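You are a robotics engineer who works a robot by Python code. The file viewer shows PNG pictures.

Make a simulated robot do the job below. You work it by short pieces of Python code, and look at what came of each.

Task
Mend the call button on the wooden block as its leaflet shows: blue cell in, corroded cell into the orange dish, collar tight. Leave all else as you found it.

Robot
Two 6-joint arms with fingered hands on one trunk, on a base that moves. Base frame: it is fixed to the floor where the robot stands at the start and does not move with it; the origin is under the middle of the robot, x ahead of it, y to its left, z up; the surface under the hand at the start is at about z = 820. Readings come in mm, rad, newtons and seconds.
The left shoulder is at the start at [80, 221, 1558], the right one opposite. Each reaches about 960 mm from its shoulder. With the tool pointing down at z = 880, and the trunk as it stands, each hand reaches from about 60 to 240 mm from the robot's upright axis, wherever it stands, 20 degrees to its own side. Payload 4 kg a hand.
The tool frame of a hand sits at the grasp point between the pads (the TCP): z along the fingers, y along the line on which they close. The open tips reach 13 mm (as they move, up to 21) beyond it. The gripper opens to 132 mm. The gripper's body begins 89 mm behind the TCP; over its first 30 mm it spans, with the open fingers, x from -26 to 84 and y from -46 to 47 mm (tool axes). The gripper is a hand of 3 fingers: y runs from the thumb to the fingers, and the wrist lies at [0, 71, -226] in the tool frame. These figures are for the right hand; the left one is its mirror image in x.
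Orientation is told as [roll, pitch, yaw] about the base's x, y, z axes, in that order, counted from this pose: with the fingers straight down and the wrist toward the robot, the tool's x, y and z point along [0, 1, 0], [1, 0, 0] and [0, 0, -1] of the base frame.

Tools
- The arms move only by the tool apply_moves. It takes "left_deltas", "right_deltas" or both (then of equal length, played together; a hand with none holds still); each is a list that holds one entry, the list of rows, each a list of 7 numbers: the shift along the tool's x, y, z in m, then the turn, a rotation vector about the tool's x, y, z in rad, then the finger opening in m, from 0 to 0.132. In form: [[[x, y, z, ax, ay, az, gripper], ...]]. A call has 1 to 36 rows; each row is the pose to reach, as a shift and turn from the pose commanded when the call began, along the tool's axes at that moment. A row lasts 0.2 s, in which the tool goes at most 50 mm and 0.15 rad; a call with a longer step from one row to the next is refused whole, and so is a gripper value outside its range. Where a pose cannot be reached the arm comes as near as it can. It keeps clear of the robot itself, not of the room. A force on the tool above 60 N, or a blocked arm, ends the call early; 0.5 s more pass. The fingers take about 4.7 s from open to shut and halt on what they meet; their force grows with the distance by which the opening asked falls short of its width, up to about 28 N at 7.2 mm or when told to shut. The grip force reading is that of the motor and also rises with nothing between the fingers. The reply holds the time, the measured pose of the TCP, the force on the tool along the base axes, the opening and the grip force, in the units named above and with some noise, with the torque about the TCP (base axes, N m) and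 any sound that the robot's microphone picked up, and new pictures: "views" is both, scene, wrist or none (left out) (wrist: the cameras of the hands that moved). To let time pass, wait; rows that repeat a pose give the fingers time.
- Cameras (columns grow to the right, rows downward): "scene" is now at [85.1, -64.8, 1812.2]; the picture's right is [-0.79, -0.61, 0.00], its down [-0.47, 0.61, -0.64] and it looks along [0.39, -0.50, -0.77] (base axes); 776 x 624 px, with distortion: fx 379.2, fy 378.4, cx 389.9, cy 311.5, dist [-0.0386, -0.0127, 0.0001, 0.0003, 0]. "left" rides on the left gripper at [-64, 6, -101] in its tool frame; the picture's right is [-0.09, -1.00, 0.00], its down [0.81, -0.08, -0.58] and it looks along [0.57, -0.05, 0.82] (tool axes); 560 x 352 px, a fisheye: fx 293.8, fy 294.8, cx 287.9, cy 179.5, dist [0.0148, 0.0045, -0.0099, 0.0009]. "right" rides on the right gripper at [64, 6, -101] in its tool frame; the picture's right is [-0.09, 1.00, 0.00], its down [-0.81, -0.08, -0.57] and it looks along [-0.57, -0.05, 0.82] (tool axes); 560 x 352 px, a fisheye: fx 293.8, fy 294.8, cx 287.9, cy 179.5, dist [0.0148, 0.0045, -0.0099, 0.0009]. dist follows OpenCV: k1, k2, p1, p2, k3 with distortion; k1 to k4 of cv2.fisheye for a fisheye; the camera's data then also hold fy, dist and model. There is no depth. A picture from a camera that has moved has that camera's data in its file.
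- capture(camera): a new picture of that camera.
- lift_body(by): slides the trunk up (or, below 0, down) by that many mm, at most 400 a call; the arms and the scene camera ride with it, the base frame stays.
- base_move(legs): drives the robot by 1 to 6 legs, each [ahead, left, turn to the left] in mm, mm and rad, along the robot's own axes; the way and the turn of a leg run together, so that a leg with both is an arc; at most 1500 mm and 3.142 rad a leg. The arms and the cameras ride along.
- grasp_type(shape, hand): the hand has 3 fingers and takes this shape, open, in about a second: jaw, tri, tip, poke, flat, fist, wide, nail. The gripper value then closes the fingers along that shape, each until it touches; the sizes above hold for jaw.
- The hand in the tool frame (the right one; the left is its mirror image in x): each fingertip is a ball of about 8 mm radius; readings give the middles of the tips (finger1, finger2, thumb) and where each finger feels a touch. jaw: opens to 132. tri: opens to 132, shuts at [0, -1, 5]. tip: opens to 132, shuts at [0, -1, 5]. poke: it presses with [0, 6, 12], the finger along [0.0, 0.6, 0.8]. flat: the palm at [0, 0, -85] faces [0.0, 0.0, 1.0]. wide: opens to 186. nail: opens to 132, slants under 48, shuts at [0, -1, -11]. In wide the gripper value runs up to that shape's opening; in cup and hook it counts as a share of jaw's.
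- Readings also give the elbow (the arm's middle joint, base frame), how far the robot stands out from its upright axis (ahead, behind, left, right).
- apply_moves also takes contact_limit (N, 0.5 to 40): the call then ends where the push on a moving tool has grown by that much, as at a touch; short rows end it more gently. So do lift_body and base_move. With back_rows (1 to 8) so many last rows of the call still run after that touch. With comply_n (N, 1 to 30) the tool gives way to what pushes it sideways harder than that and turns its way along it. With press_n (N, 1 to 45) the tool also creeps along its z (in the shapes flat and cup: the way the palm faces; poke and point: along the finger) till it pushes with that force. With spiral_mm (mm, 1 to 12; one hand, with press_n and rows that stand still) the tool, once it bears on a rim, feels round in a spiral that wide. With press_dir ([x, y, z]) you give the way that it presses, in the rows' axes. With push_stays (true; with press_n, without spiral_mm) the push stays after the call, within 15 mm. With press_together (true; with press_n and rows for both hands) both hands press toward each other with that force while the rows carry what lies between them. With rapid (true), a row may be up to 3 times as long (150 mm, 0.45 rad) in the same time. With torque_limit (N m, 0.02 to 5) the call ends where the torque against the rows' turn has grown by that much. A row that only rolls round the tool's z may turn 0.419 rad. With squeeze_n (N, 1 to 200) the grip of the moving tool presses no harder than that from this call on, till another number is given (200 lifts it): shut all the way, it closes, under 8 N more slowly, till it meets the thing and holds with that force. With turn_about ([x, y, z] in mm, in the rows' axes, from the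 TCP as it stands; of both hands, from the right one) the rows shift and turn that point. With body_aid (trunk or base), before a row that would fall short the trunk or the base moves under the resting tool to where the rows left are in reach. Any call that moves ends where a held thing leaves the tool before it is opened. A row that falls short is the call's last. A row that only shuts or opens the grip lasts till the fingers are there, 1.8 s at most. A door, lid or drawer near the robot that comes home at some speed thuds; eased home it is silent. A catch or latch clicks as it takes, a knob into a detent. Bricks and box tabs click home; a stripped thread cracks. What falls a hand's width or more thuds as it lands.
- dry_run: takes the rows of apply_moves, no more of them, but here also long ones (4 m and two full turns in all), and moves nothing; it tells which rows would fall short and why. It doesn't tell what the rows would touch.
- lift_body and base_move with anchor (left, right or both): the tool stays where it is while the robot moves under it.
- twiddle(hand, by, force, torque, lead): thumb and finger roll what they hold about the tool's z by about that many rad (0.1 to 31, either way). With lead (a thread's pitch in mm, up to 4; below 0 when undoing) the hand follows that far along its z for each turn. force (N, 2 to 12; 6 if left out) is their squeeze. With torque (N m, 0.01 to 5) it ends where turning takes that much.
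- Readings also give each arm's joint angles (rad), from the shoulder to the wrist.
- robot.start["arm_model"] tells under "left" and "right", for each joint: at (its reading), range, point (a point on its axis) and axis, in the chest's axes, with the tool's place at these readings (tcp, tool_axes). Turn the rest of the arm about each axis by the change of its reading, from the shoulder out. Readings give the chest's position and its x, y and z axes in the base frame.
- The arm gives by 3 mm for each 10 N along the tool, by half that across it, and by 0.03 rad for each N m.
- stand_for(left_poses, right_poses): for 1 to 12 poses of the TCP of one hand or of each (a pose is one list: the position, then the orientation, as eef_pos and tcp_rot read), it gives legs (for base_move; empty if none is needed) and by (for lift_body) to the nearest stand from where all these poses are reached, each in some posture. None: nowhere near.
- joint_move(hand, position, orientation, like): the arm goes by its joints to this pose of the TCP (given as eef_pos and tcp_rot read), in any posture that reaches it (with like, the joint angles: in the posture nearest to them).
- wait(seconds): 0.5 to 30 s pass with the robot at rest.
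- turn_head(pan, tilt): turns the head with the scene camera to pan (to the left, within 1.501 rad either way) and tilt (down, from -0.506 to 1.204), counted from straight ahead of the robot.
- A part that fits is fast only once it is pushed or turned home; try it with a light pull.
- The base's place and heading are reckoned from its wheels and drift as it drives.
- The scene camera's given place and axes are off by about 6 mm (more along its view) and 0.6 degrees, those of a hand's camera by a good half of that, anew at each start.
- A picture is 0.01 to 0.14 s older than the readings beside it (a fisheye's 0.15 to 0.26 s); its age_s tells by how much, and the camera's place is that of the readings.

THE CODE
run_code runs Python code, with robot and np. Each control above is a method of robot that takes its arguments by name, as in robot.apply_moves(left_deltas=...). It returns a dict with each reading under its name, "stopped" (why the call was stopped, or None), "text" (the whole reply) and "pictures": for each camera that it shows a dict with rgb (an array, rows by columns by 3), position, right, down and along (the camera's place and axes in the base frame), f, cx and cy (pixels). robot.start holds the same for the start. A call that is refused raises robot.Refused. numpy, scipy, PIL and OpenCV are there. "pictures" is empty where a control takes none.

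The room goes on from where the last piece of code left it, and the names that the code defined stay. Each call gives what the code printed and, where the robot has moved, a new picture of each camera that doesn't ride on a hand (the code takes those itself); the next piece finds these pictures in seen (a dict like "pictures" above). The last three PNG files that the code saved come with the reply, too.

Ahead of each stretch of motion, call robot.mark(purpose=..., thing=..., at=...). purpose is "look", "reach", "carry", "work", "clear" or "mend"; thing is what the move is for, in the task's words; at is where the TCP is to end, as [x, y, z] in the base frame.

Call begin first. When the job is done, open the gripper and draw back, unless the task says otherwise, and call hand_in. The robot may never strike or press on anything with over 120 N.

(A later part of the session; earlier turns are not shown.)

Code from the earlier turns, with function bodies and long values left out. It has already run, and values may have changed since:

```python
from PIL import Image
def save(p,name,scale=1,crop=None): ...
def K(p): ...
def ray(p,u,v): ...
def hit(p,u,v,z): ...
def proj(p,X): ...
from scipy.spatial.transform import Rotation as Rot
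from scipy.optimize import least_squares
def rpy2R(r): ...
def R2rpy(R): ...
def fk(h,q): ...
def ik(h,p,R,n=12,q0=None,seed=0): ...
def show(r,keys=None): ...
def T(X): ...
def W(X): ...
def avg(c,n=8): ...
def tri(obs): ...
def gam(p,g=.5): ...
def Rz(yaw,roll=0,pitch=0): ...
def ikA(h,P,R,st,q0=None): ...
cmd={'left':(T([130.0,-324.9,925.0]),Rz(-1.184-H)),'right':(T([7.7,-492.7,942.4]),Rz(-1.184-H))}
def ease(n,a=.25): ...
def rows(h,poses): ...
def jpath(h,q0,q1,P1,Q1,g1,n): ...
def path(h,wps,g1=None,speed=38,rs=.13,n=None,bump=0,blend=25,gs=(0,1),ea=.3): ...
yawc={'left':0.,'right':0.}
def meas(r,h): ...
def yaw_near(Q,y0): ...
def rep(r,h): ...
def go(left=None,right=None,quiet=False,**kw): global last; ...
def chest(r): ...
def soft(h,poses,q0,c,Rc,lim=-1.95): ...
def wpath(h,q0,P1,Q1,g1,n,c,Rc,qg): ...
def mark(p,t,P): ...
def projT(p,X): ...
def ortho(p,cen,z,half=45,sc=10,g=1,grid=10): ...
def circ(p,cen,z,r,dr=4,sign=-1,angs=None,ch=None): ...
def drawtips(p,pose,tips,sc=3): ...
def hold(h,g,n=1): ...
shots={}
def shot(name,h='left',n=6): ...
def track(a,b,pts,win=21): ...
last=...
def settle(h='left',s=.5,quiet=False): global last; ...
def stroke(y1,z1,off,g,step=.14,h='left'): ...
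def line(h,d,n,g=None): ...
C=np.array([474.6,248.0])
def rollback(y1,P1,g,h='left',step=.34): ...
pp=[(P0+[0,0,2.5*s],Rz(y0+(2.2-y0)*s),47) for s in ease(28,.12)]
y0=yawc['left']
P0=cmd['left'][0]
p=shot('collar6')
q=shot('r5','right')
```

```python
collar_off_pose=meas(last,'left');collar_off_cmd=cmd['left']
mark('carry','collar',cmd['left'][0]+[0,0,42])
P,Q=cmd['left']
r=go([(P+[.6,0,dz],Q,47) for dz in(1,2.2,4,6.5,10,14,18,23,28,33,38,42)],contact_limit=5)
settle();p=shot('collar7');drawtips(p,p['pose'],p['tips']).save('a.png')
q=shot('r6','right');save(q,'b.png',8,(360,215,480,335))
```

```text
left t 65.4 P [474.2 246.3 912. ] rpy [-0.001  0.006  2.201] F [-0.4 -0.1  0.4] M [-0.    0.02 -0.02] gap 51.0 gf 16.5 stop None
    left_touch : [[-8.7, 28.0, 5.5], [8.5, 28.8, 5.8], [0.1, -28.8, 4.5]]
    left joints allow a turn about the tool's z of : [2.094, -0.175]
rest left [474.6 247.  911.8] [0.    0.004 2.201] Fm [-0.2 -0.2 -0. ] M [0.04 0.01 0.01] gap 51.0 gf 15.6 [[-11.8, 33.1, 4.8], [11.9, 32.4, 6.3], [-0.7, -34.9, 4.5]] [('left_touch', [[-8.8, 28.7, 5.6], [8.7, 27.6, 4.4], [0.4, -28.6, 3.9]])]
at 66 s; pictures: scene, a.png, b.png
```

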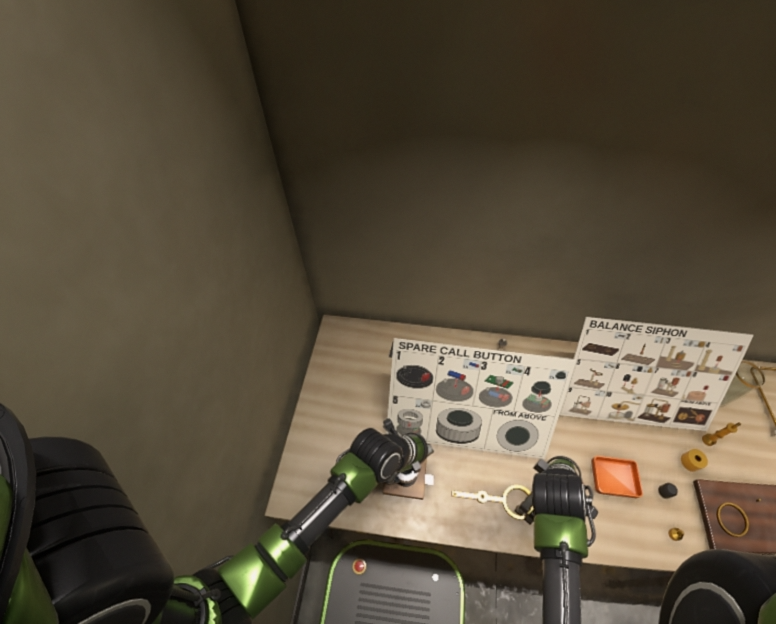

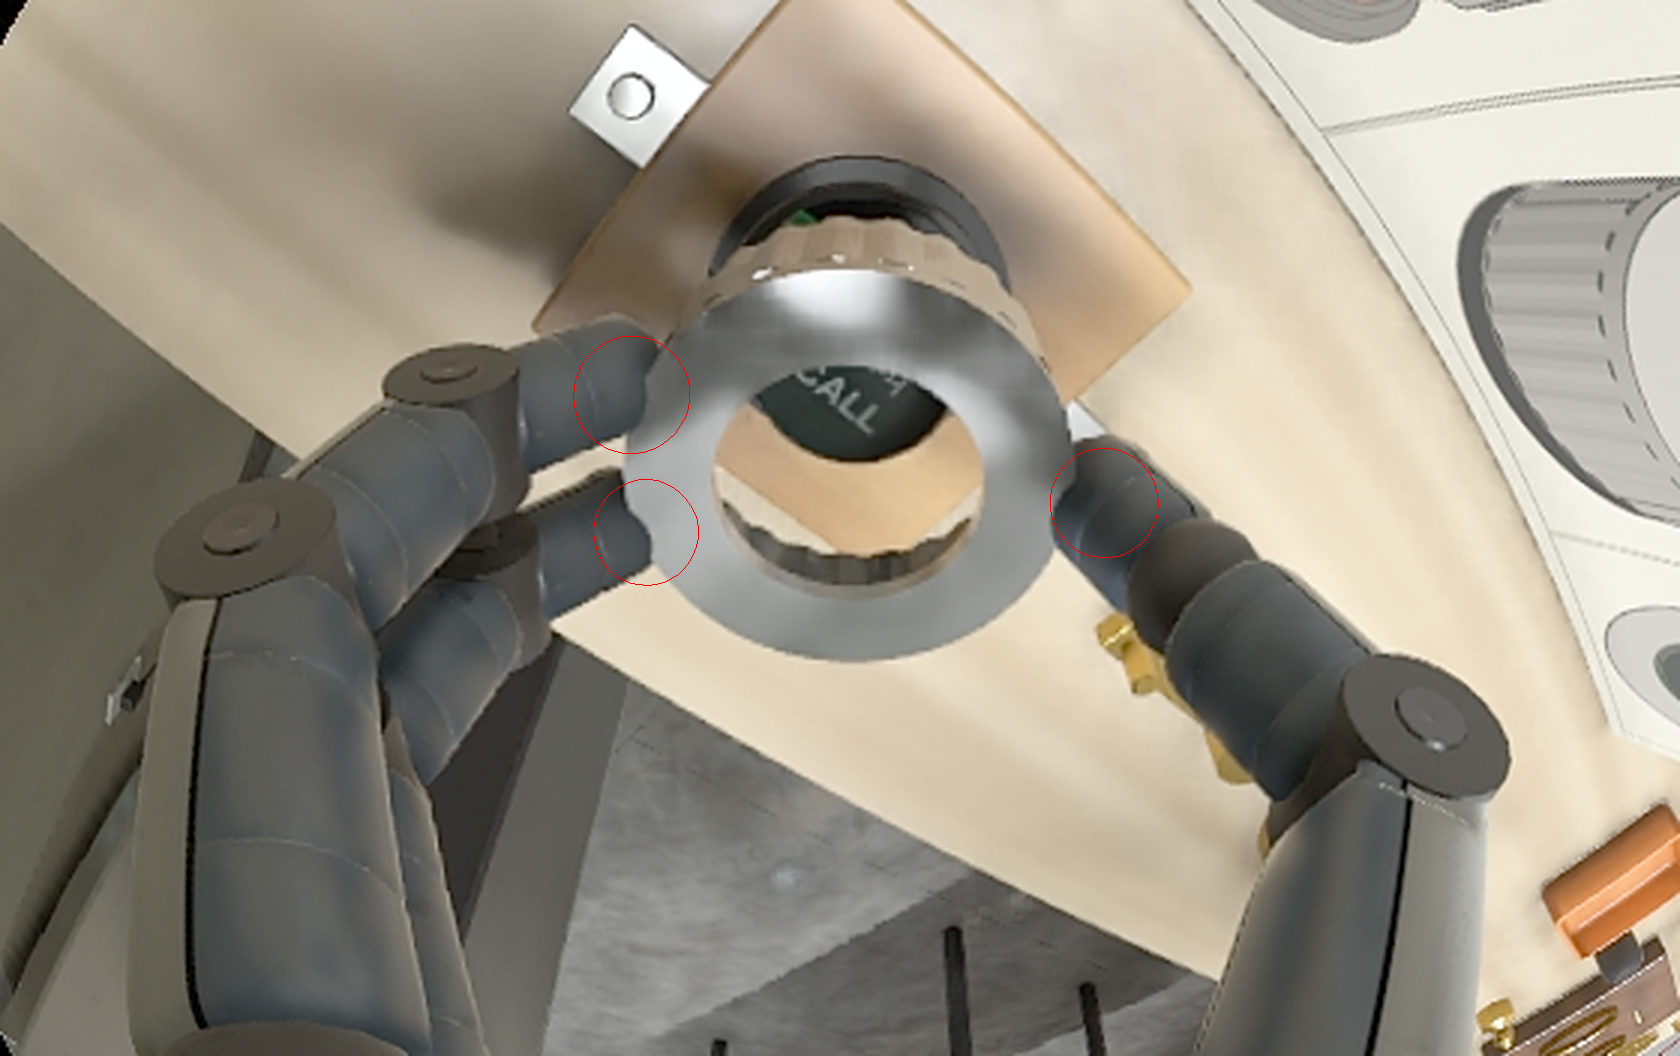

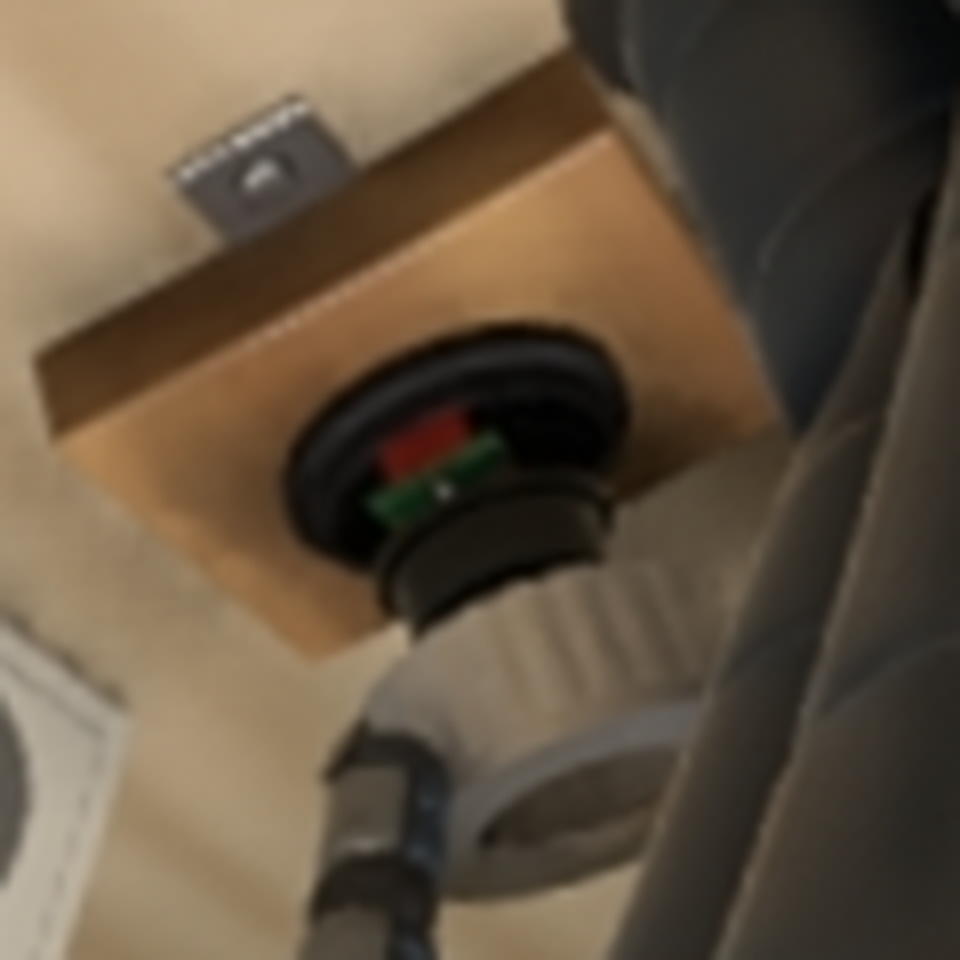

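```python
for z in (912,915,918):
    c0=T(hit(p,283,160,z));print(z,circ(p,c0,z,30,dr=4,sign=0)[:3],circ(p,c0,z,18,dr=3,sign=0)[:3])
print(circ(shots['collar6'],[475.5,249.6],879.5,18,dr=2,sign=1)[:3])
p2=shot('collar8');print(circ(p2,c0,915,30,dr=4,sign=0)[:3])
def fit3d(p,uv,r,x0):
    o=T(p['position']);ds=np.array([T(ray(p,*u)) for u in uv])
    def f(x):
        n=np.array([x[3],x[4],1]);n/=np.linalg.norm(n);X=o+ds*(((x[:3]-o)@n)/(ds@n))[:,None]
        return np.linalg.norm(X-x[:3],axis=1)-r
    return least_squares(f,[*x0,0,0],loss='cauchy',f_scale=.2).x
cc=circ(p2,c0,915,30,dr=4,sign=0);print(fit3d(p2,cc[3],30,[*cc[0],915]))
cc=circ(shots['collar6'],[475.5,249.6],879.5,30,dr=4,sign=0);print(fit3d(shots['collar6'],cc[3],30,[*cc[0],879.5]))
```

```text
912 (array([474.71, 250.04]), np.float64(31.05), 0.22) (array([475.77, 251.01]), np.float64(17.49), 0.25)
915 (array([476.14, 251.25]), np.float64(30.13), 0.22) (array([477.18, 252.2 ]), np.float64(16.97), 0.25)
918 (array([477.58, 252.45]), np.float64(29.21), 0.22) (array([478.58, 253.36]), np.float64(16.45), 0.24)
(array([475.45, 249.54]), np.float64(17.9), 0.07)
(array([476.16, 251.25]), np.float64(30.14), 0.22)
[476.134 251.517 915.054  -0.005   0.026]
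[475.537 249.741 879.881  -0.019  -0.003]
at 66 s; pictures: none, as the robot has not moved
```

```python
PC=np.array([415,445.])
mark('carry','collar',[*PC,843])
P=cmd['left'][0]
r=go(path('left',[(P+[-8,40,6],2.15),([PC[0]+6,PC[1]-20,905],2.0),([*PC,856],2.0)],speed=34))
if not r['stopped']:
    r=go(line('left',[0,0,-20],8),contact_limit=2.5)
settle();p=shot('collar9');drawtips(p,p['pose'],p['tips']).save('a.png')
q=shot('r7','right',12);save(gam(q,.6),'b.png',12,(385,245,455,315))
```

```text
left t 68.4 P [414.5 443.3 854. ] rpy [-0.005  0.005  1.998] F [ 0.4  0.4 -0.7] M [0.   0.01 0.  ] gap 51.0 gf 15.7 stop None
    left_touch : [[-9.3, 28.5, 4.7], [8.9, 27.6, 5.3], [-0.1, -29.1, 4.0]]
    left joints allow a turn about the tool's z of : [4.887, -0.873]
left t 70.2 P [414.2 443.5 845.6] rpy [-0.005  0.002  2.   ] F [0.  0.1 1.4] M [ 0.05  0.02 -0.01] gap 51.0 gf 16.1 stop stopped in row 6 (left hand): the force on the tool changed by as much as was asked; the commanded pose now lies on the row's line, as far along as the tool got
    left_touch : [[-9.5, 28.0, 4.9], [9.5, 27.6, 5.2], [-0.7, -28.7, 3.9]]
    left joints allow a turn about the tool's z of : [4.887, -0.873]
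    stopped in row 6 (left hand) : the force on the tool changed by as much as was asked; the commanded pose now lies on the row's line, as far along as the tool got
rest left [414.1 443.5 845.7] [-0.005  0.004  2.   ] Fm [-0.4  0.4  1.4] M [0.03 0.02 0.04] gap 51.0 gf 16.2 [[-11.8, 33.1, 4.8], [11.9, 32.4, 6.3], [-0.7, -34.9, 4.5]] [('left_touch', [[-9.3, 27.4, 4.4], [8.9, 27.9, 5.0], [-0.8, -29.5, 4.5]])]
at 71 s; pictures: scene, a.png, b.png
```

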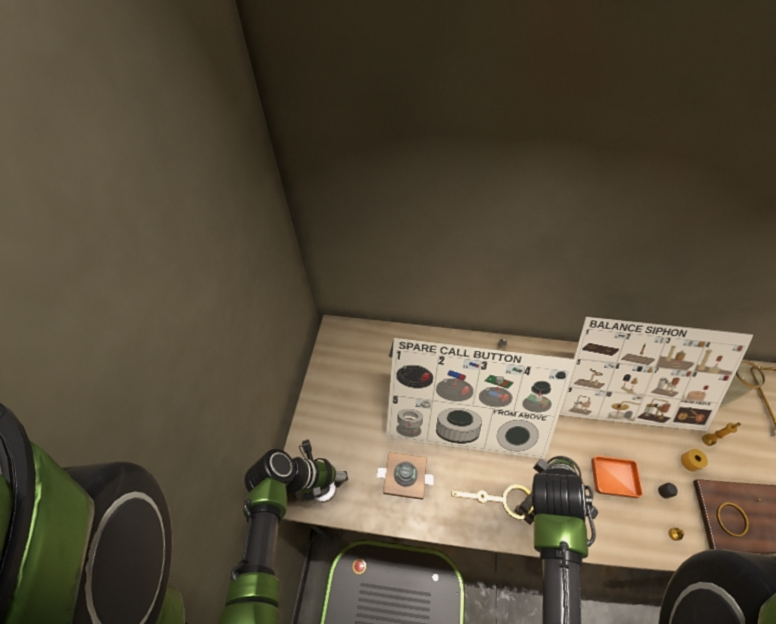

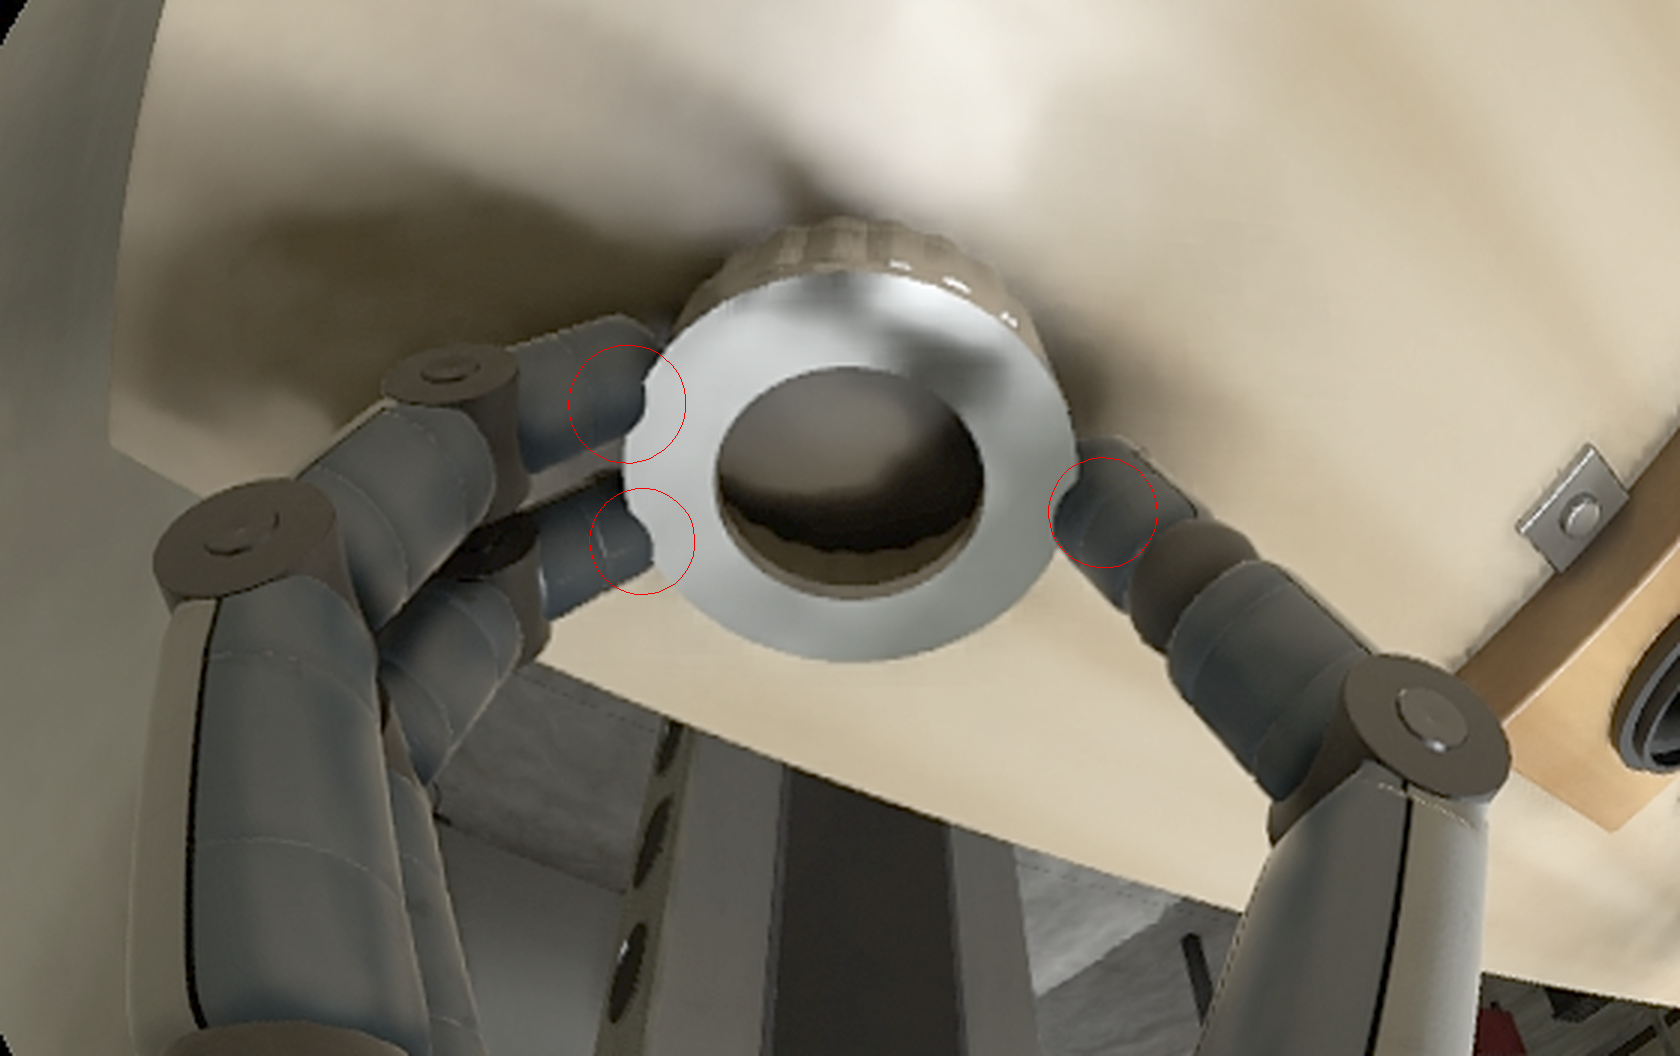

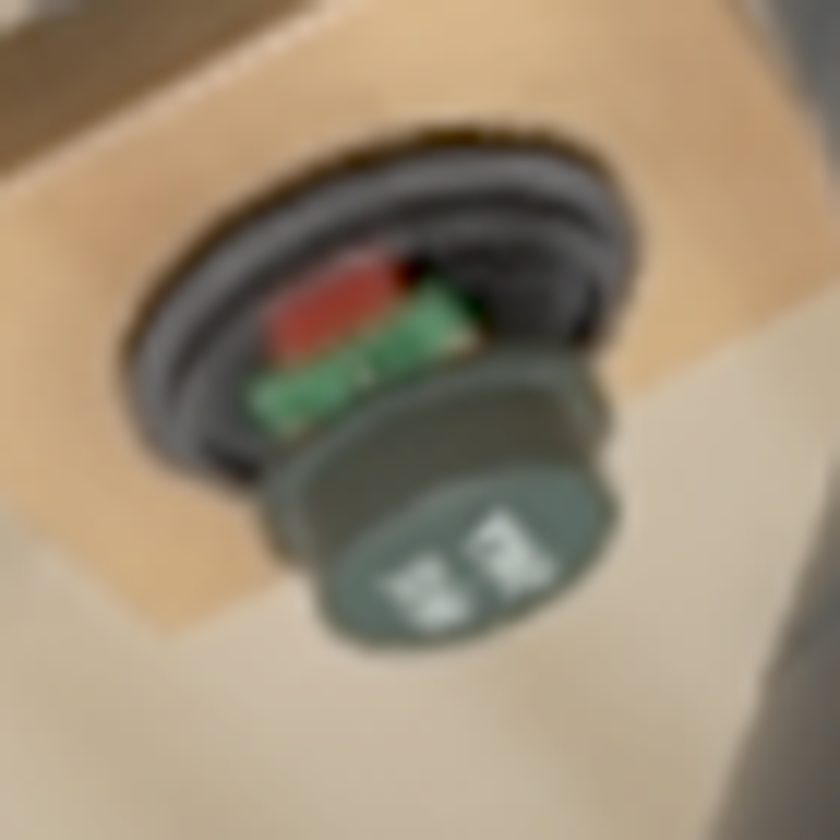

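```python
collar_down=meas(last,'left')
cmd['left']=(collar_down[0]+[0,0,-.4],Rz(2.0))
mark('clear','collar',cmd['left'][0]+[0,0,45])
r=go(hold('left',70),quiet=True)
mark('reach','cap of the call button',[*C,912])
P=cmd['left'][0]
r=go(path('left',[(P+[0,0,50],2.0),([C[0]-15,C[1]+50,925],1.65),([*C,912],np.pi/2)],52,speed=36,gs=(.4,1)))
settle();p=shot('cap0');drawtips(p,p['pose'],p['tips']).save('a.png')
ortho(p,C,860,40,12,.5).save('b.png')
```

```text
left t 74.5 P [473.9 248.9 912.7] rpy [-0.005  0.004  1.567] F [ 0.1 -0.6  0.6] M [ 0.03 -0.   -0.02] gap 53.0 gf 0.1 stop None
    left joints allow a turn about the tool's z of : [1.396, -0.698]
rest left [474.  248.8 912.8] [-0.005  0.004  1.567] Fm [0.1 0.  0. ] M [-0.02  0.02  0.  ] gap 53.0 gf 0.2 [[-12.5, 34.8, 5.2], [11.7, 35.2, 4.6], [-0.4, -35.3, 3.8]] []
at 75 s; pictures: scene, a.png, b.png
```

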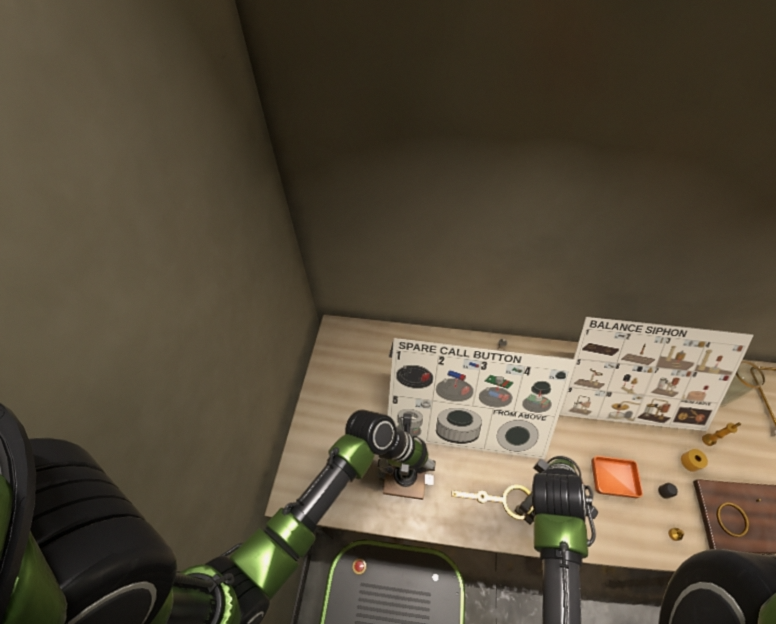

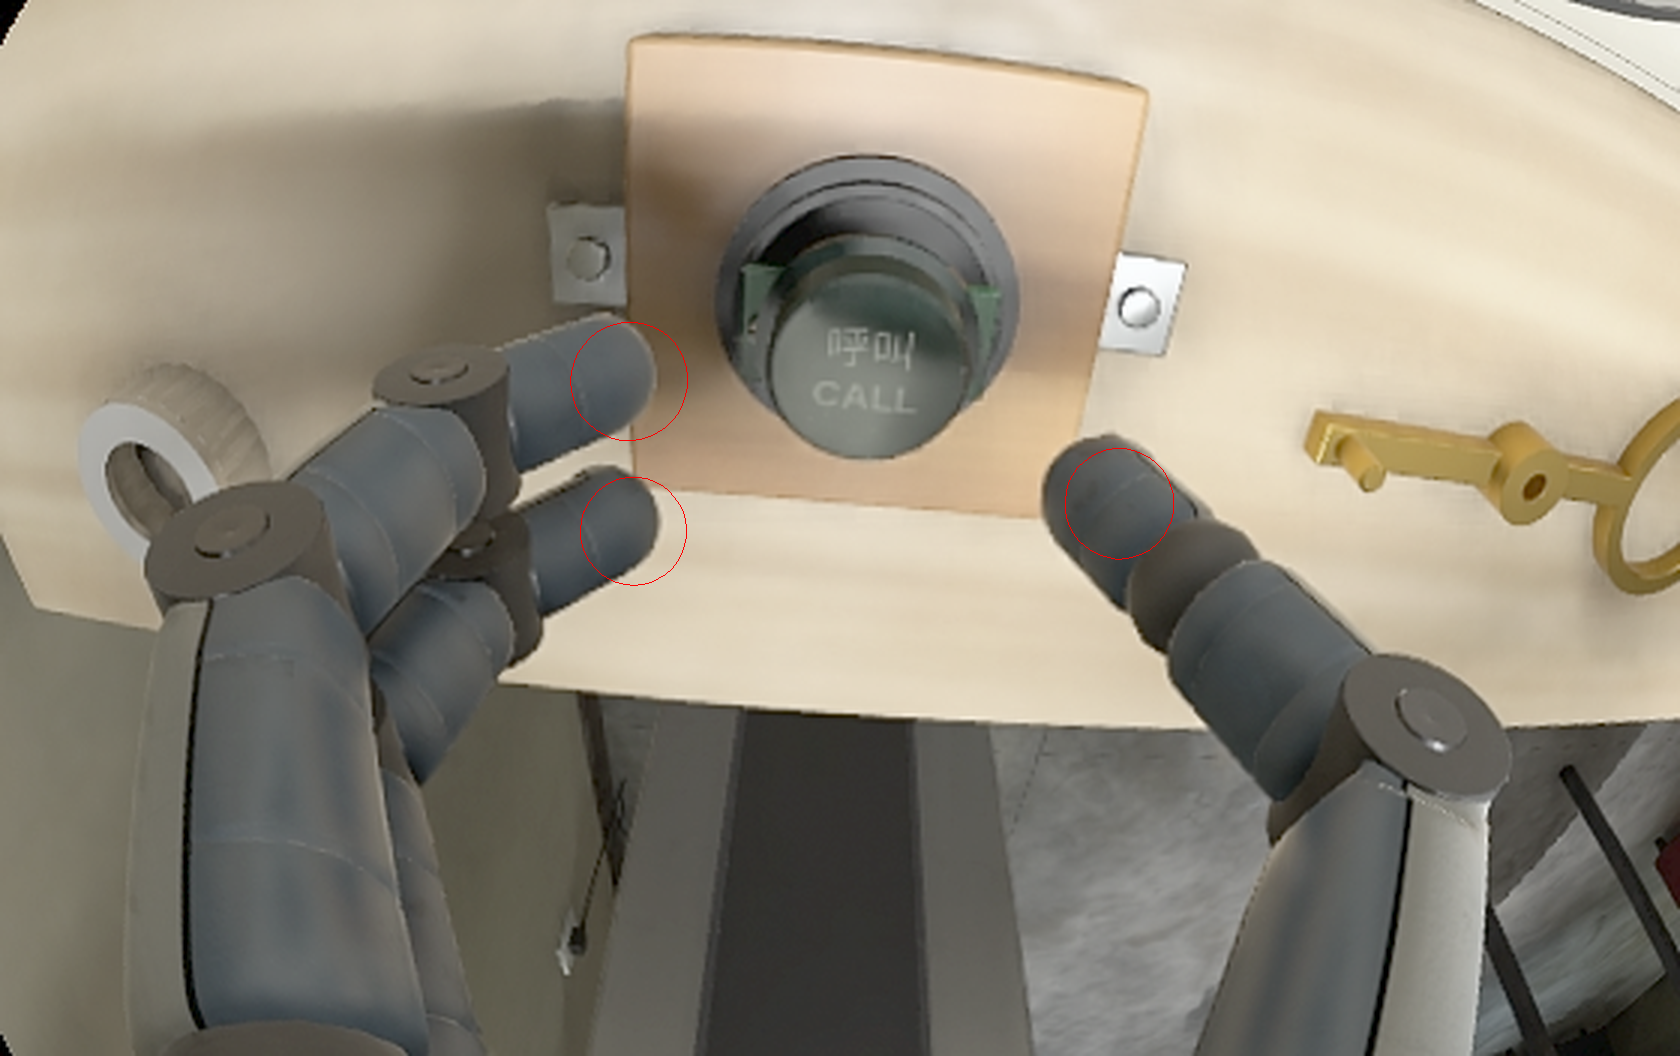

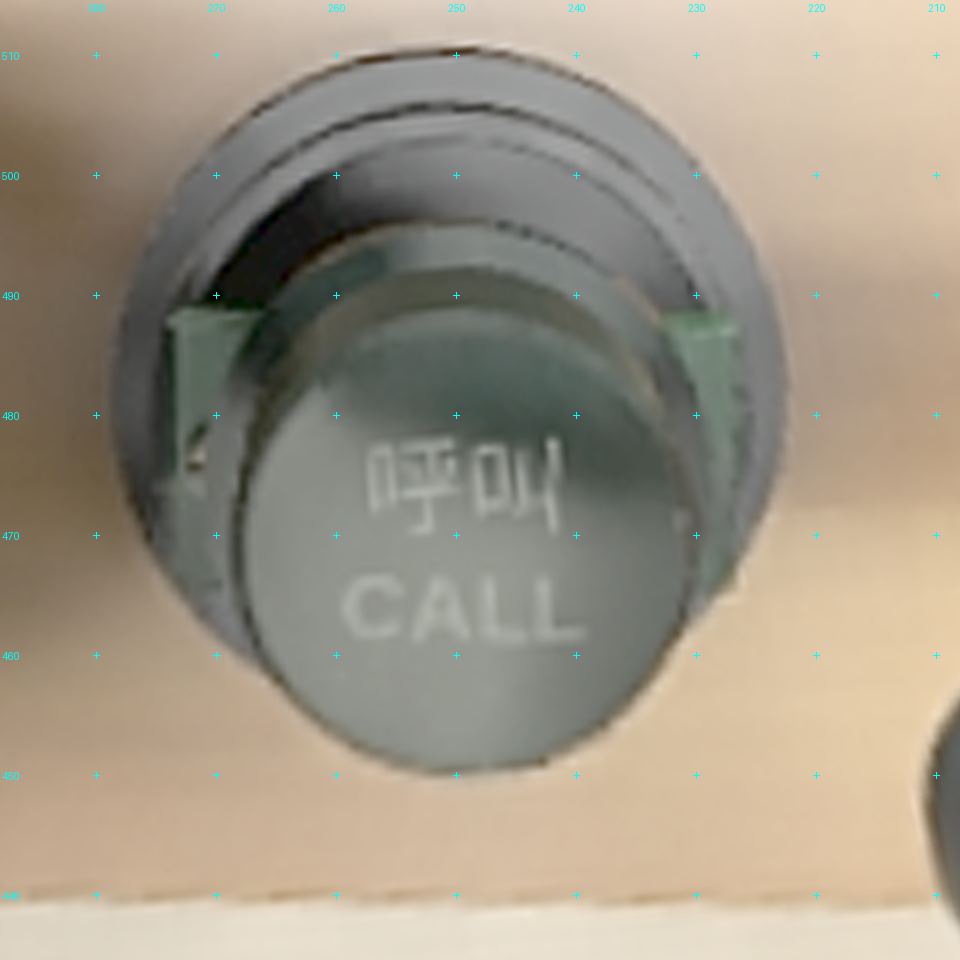

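```python
OB={'collar1':dict(sL=(955,18),leaf=(1464,271),hub=(629,962),FL=(583,45),BL=(1259,216),BR=(1040,692)),
'collar2':dict(RBn=(452,287),LBn=(1251,370),LBf=(1215,478),sL=(1190,427),pin=(131,249),leaf=(1036,795),FR=(530,88),FL=(1229,168),BL=(1075,676),BR=(563,628)),
'collar3':dict(LBf=(556,64),LBn=(483,175),sL=(556,156),pin=(1181,828),BR=(1268,401),FR=(874,725),RBn=(1070,621)),
'collar5':dict(LBf=(563,41),LBn=(488,152),sL=(561,133),pin=(1177,815),BR=(1270,383),FR=(873,708),RBn=(1070,603)),
'collar6':dict(LBf=(567,36),LBn=(492,147),sL=(565,126),pin=(1180,805),BR=(1267,371),FR=(876,699),RBn=(1072,595)),
'collar7':dict(LBf=(632,25),LBn=(569,111),sL=(630,96),BR=(1192,290),FL=(532,326),pin=(1141,686)),
'collar9':dict(LBf=(1590,444),LBn=(1517,528),sL=(1579,516),FR=(1614,831)),
'cap0':dict(LBf=(548,205),LBn=(552,301),sL=(587,258),RBn=(1165,355),BL=(629,42),BR=(1148,94),pin=(1370,476),hub=(1534,487))}
def corr(p,x):
    Rc=np.array([p['right'],p['down'],p['along']]).T; R2_=Rc@Rot.from_rotvec(x[3:6]).as_matrix()
    q=dict(p);q['position']=np.array(p['position'])+Rc@x[:3];q['right'],q['down'],q['along']=R2_.T;return q
def bundle(OB):
    names=sorted({k for v in OB.values() for k in v})
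    X0=np.array([tri([(shots[s],o[k][0]/3-.5,o[k][1]/3-.5) for s,o in OB.items() if k in o])[0] for k in names]);nv=len(OB)
    def f(x):
        X=x[6:6+3*len(names)].reshape(-1,3);dv=x[6+3*len(names):].reshape(-1,3);res=[x[:3]/2.5,x[3:6]/.005,dv.ravel()/.4]
        for i,(s,o) in enumerate(OB.items()):
            res.append(((projT(corr(shots[s],x),X[[names.index(k) for k in o]]+dv[i])-(np.array(list(o.values()))/3-.5))/.5).ravel())
        return np.concatenate(res)
    s=least_squares(f,np.r_[np.zeros(6),X0.ravel(),np.zeros(3*nv)],loss='soft_l1',x_scale='jac')
    sd=np.sqrt(np.diag(np.linalg.inv(s.jac.T@s.jac)))
    print('cal',s.x[:6].round(4),sd[:6].round(4),'rms px',np.sqrt(np.mean(s.fun[6+3*nv:]**2))*.5)
    print(s.x[6+3*len(names):].reshape(-1,3).round(2))
    return s.x[:6],dict(zip(names,s.x[6:6+3*len(names)].reshape(-1,3)))
calL,PTS=bundle(OB)
for k,v in PTS.items(): print(k,v.round(1))
print('block centre',np.mean([PTS[k] for k in('FL','FR','BL','BR')],0))
cal={'left':calL,'right':np.zeros(6)}
def cs(n): return corr(shots[n],cal[shots[n]['hand']])
for n,z in[('collar1',872),('collar2',872.5),('collar3',874),('collar5',876),('collar6',878)]: print(n,z,circ(cs(n),C,z,30,dr=4,sign=0)[:3])
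for z in(876,879): print(circ(cs('cap0'),C,z,17,dr=2,sign=0,angs=np.linspace(1.6,4.7,40))[:3])
drawtips(cs('cap0'),p['pose'],p['tips']).save('a.png')
```

```text
cal [ 1.825  2.985  1.442 -0.004 -0.     0.   ] [0.473 2.035 2.836 0.002 0.002 0.002] rms px 0.32985165598292104
[[-0.25 -0.46  0.44]
 [-0.17  0.14  0.35]
 [-0.28  0.63 -0.77]
 [ 0.04 -1.04  0.19]
 [ 0.37 -1.08  0.08]
 [ 1.26  0.21 -0.1 ]
 [ 0.02  0.06 -0.1 ]
 [-0.12  0.58 -0.34]]
BL [523.8 296.4 845.3]
BR [524.  197.9 844.1]
FL [426.5 296.7 846. ]
FR [426.1 199.1 845.8]
LBf [486.7 318.9 827.5]
LBn [463.8 319.1 827.3]
RBn [463.  175.8 827.9]
hub [448.6  56.7 843.1]
leaf [570.2 301.  837.6]
pin [447.6 121.4 849.5]
sL [475.2 309.6 830.4]
block centre [475.097 247.523 845.295]
collar1 872 (array([474.94, 244.16]), np.float64(31.11), 0.07)
collar2 872.5 (array([477.83, 247.69]), np.float64(31.17), 0.13)
collar3 874 (array([473.1 , 247.02]), np.float64(30.54), 0.1)
collar5 876 (array([473.02, 245.04]), np.float64(30.73), 0.1)
collar6 878 (array([472.79, 244.87]), np.float64(30.74), 0.14)
(array([471.88, 247.54]), np.float64(17.15), 0.25)
(array([473.23, 247.69]), np.float64(16.76), 0.24)
at 75 s; pictures: a.png
```

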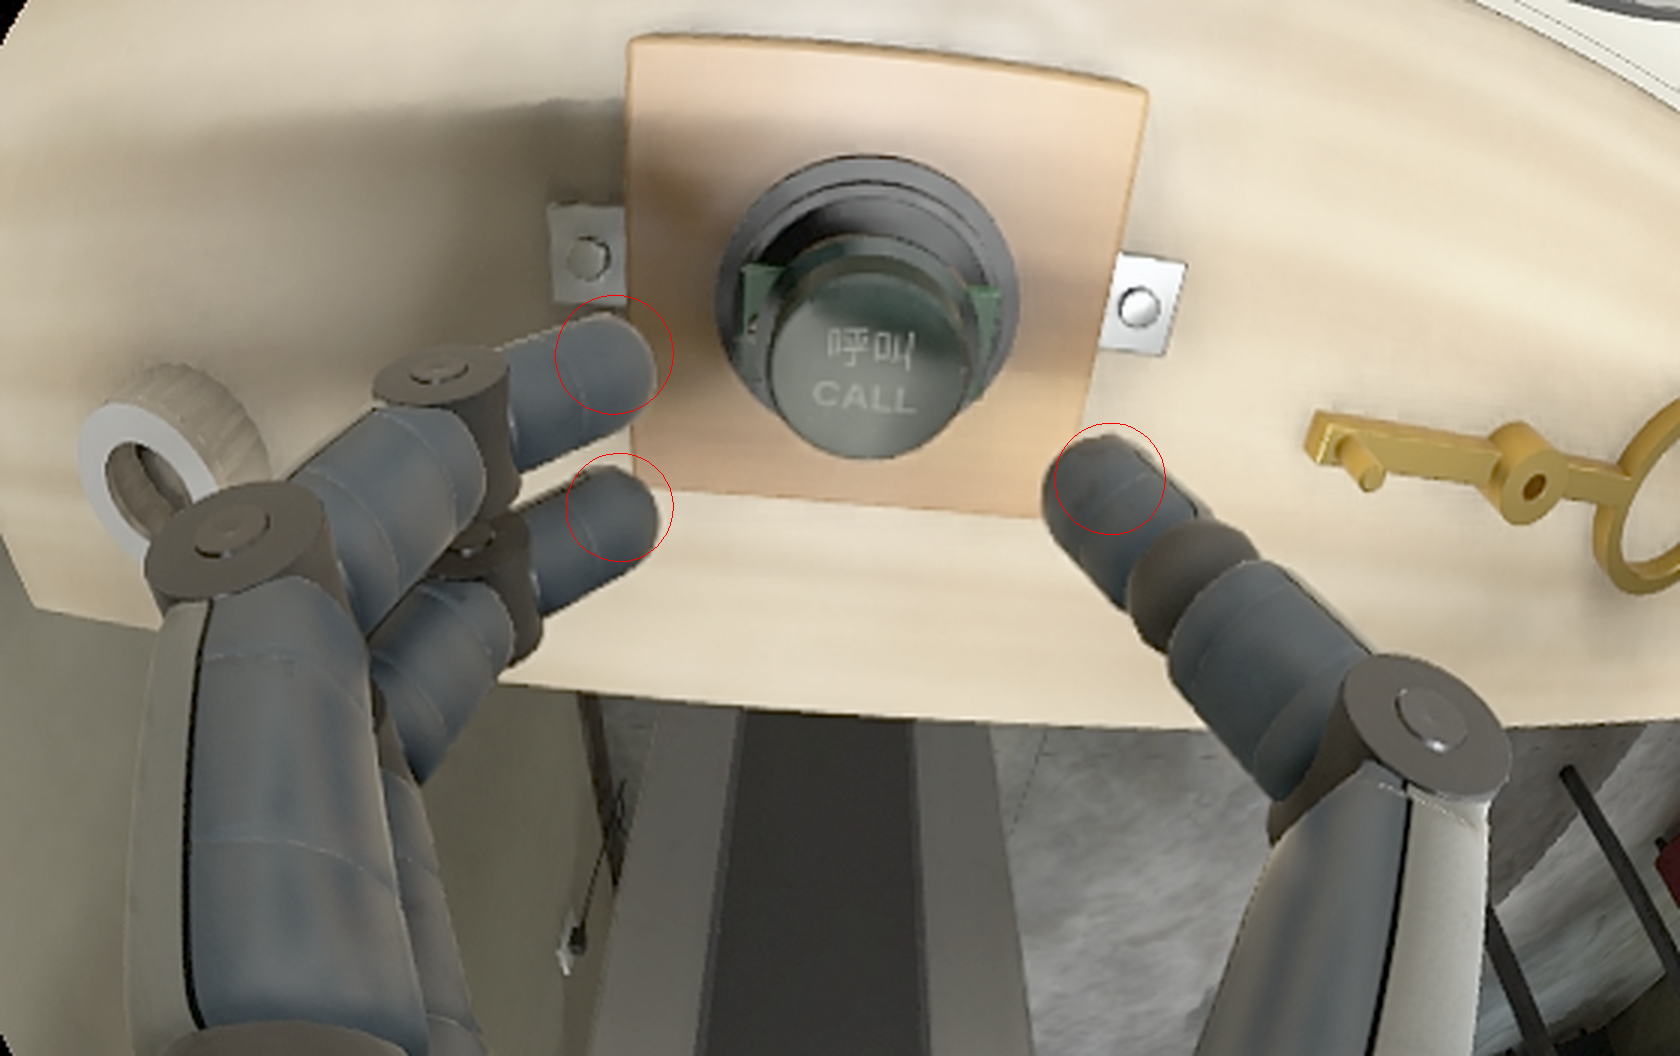

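```python
cal['left']=calL+np.r_[4.3*np.array([0,-.574,.819]),0,0,0]
def t3(*a): return tri([(cs(n),u/3-.5,v/3-.5) for n,u,v in a])
print('C',t3(('collar1',831,519),('collar2',901,548),('collar3',782,557),('cap0',826,394),('collar6',787,512)))
for n in ('collar1','collar2','collar3','collar5','collar6'):
    for z in (870,874): print(n,z,circ(cs(n),C,z,30,dr=4,sign=0)[:3])
ims=[ortho(cs('cap0'),[475,247.6],z,32,12,.6,5) for z in (877,864,858,845)]
o=Image.new('RGB',(1536,1536));[o.paste(im,(768*(i%2),768*(i//2))) for i,im in enumerate(ims)];o.save('a.png')
```

```text
C (array([470.847, 254.331, 878.718]), [0.3, 0.2, 0.8, 0.5, 1.2])
collar1 870 (array([474.61, 245.74]), np.float64(30.36), 0.07)
collar1 874 (array([474.03, 248.52]), np.float64(29.04), 0.07)
collar2 870 (array([476.55, 247.59]), np.float64(30.57), 0.13)
collar2 874 (array([473.74, 247.46]), np.float64(29.26), 0.12)
collar3 870 (array([473.27, 247.14]), np.float64(30.44), 0.11)
collar3 874 (array([475.45, 248.93]), np.float64(29.13), 0.08)
collar5 870 (array([472.14, 244.27]), np.float64(31.28), 0.11)
collar5 874 (array([474.21, 246.02]), np.float64(29.98), 0.1)
collar6 870 (array([475.53, 246.79]), np.float64(32.31), 0.69)
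collar6 874 (array([472.94, 244.98]), np.float64(30.65), 0.15)
at 75 s; pictures: a.png
```

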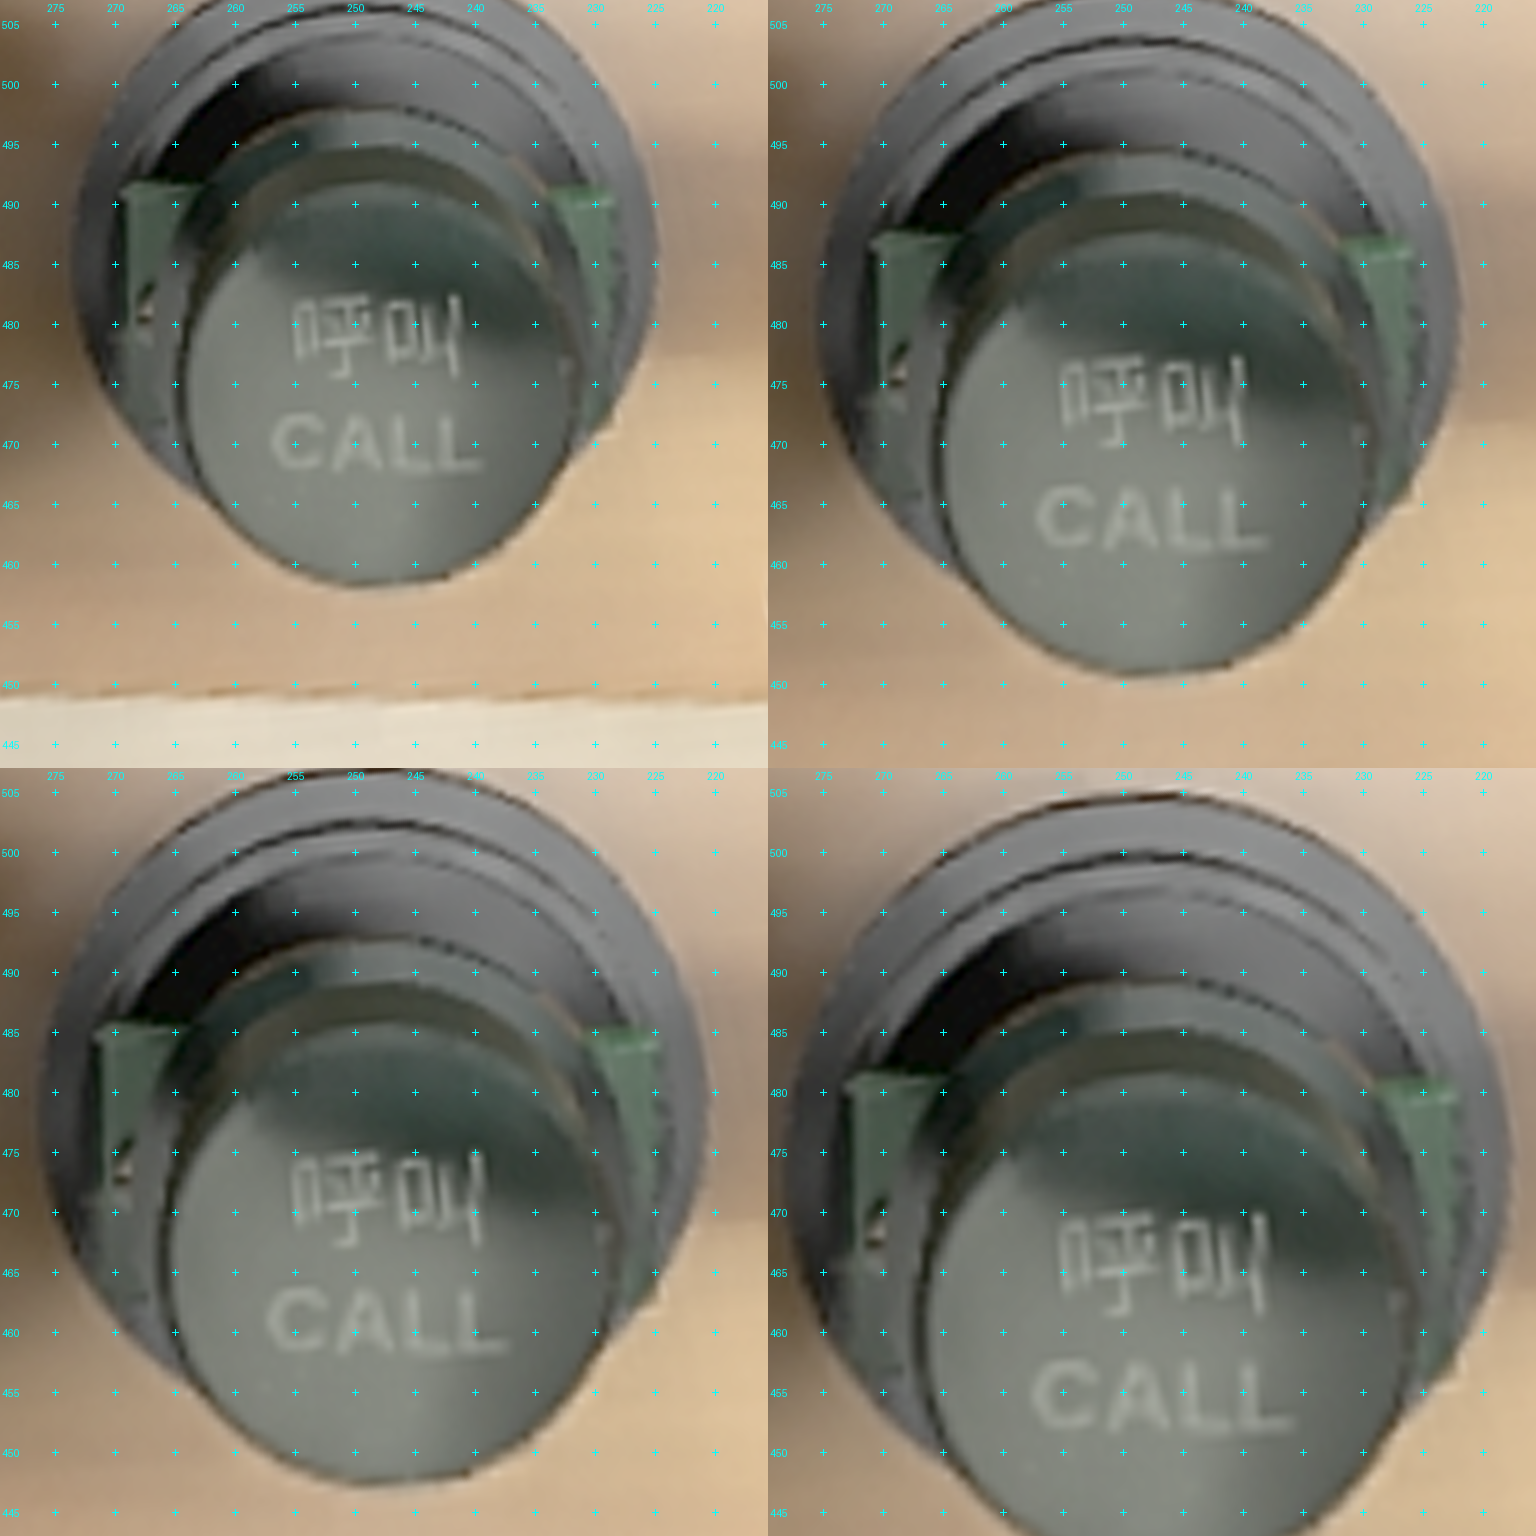

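```python
C=np.array([475.,247.6])
def sync(h='left',rot=True):
    P,Q=meas(last,h); cmd[h]=(P,Q if rot else cmd[h][1])
cmd['left']=(np.array([474.2,248.4,912.5]),Rz(1.569,-.003,.003))
mark('reach','cap of the call button',[C[0],C[1]-1.2,877])
r=go(path('left',[([C[0],C[1]-1.2,877],np.pi/2)],44,speed=12))
r=go(hold('left',20),squeeze_n=8)
settle();p=shot('cap1');drawtips(cs('cap1'),p['pose'],p['tips']).save('a.png')
q=shot('r8','right',12);save(gam(q,.6),'b.png',12,(385,245,455,315))
```

```text
left t 76.2 P [474.7 246.8 874.9] rpy [-0.003  0.004  1.567] F [-0.7  0.5 -0.7] M [ 0.01  0.01 -0.05] gap 43.5 gf 0.0 stop None
    left joints allow a turn about the tool's z of : [1.92, -0.698]
left t 77.6 P [474.7 246.8 875. ] rpy [-0.003  0.004  1.567] F [0.  0.5 0.6] M [ 0.03 -0.02  0.01] gap 28.3 gf 5.5 stop None
    left_mean force : [-0.21, -0.18, 0.3]
    left_touch : [[-8.4, 16.0, 5.9], [7.9, 17.2, 6.4], [0.6, -15.9, 4.6]]
    right_mean force : [0.01, -0.13, -0.21]
    left joints allow a turn about the tool's z of : [1.92, -0.698]
rest left [474.7 246.8 875.2] [-0.005  0.004  1.567] Fm [ 0.1 -0.3  0.9] M [ 0.03 -0.02 -0.01] gap 26.1 gf 5.6 [[-12.2, 19.4, 5.2], [12.0, 22.4, 5.3], [0.3, -22.9, 4.4]] [('left_touch', [[-7.8, 15.8, 5.3], [7.7, 16.7, 7.2], [1.6, -16.1, 4.0]])]
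at 78 s; pictures: scene, a.png, b.png
```

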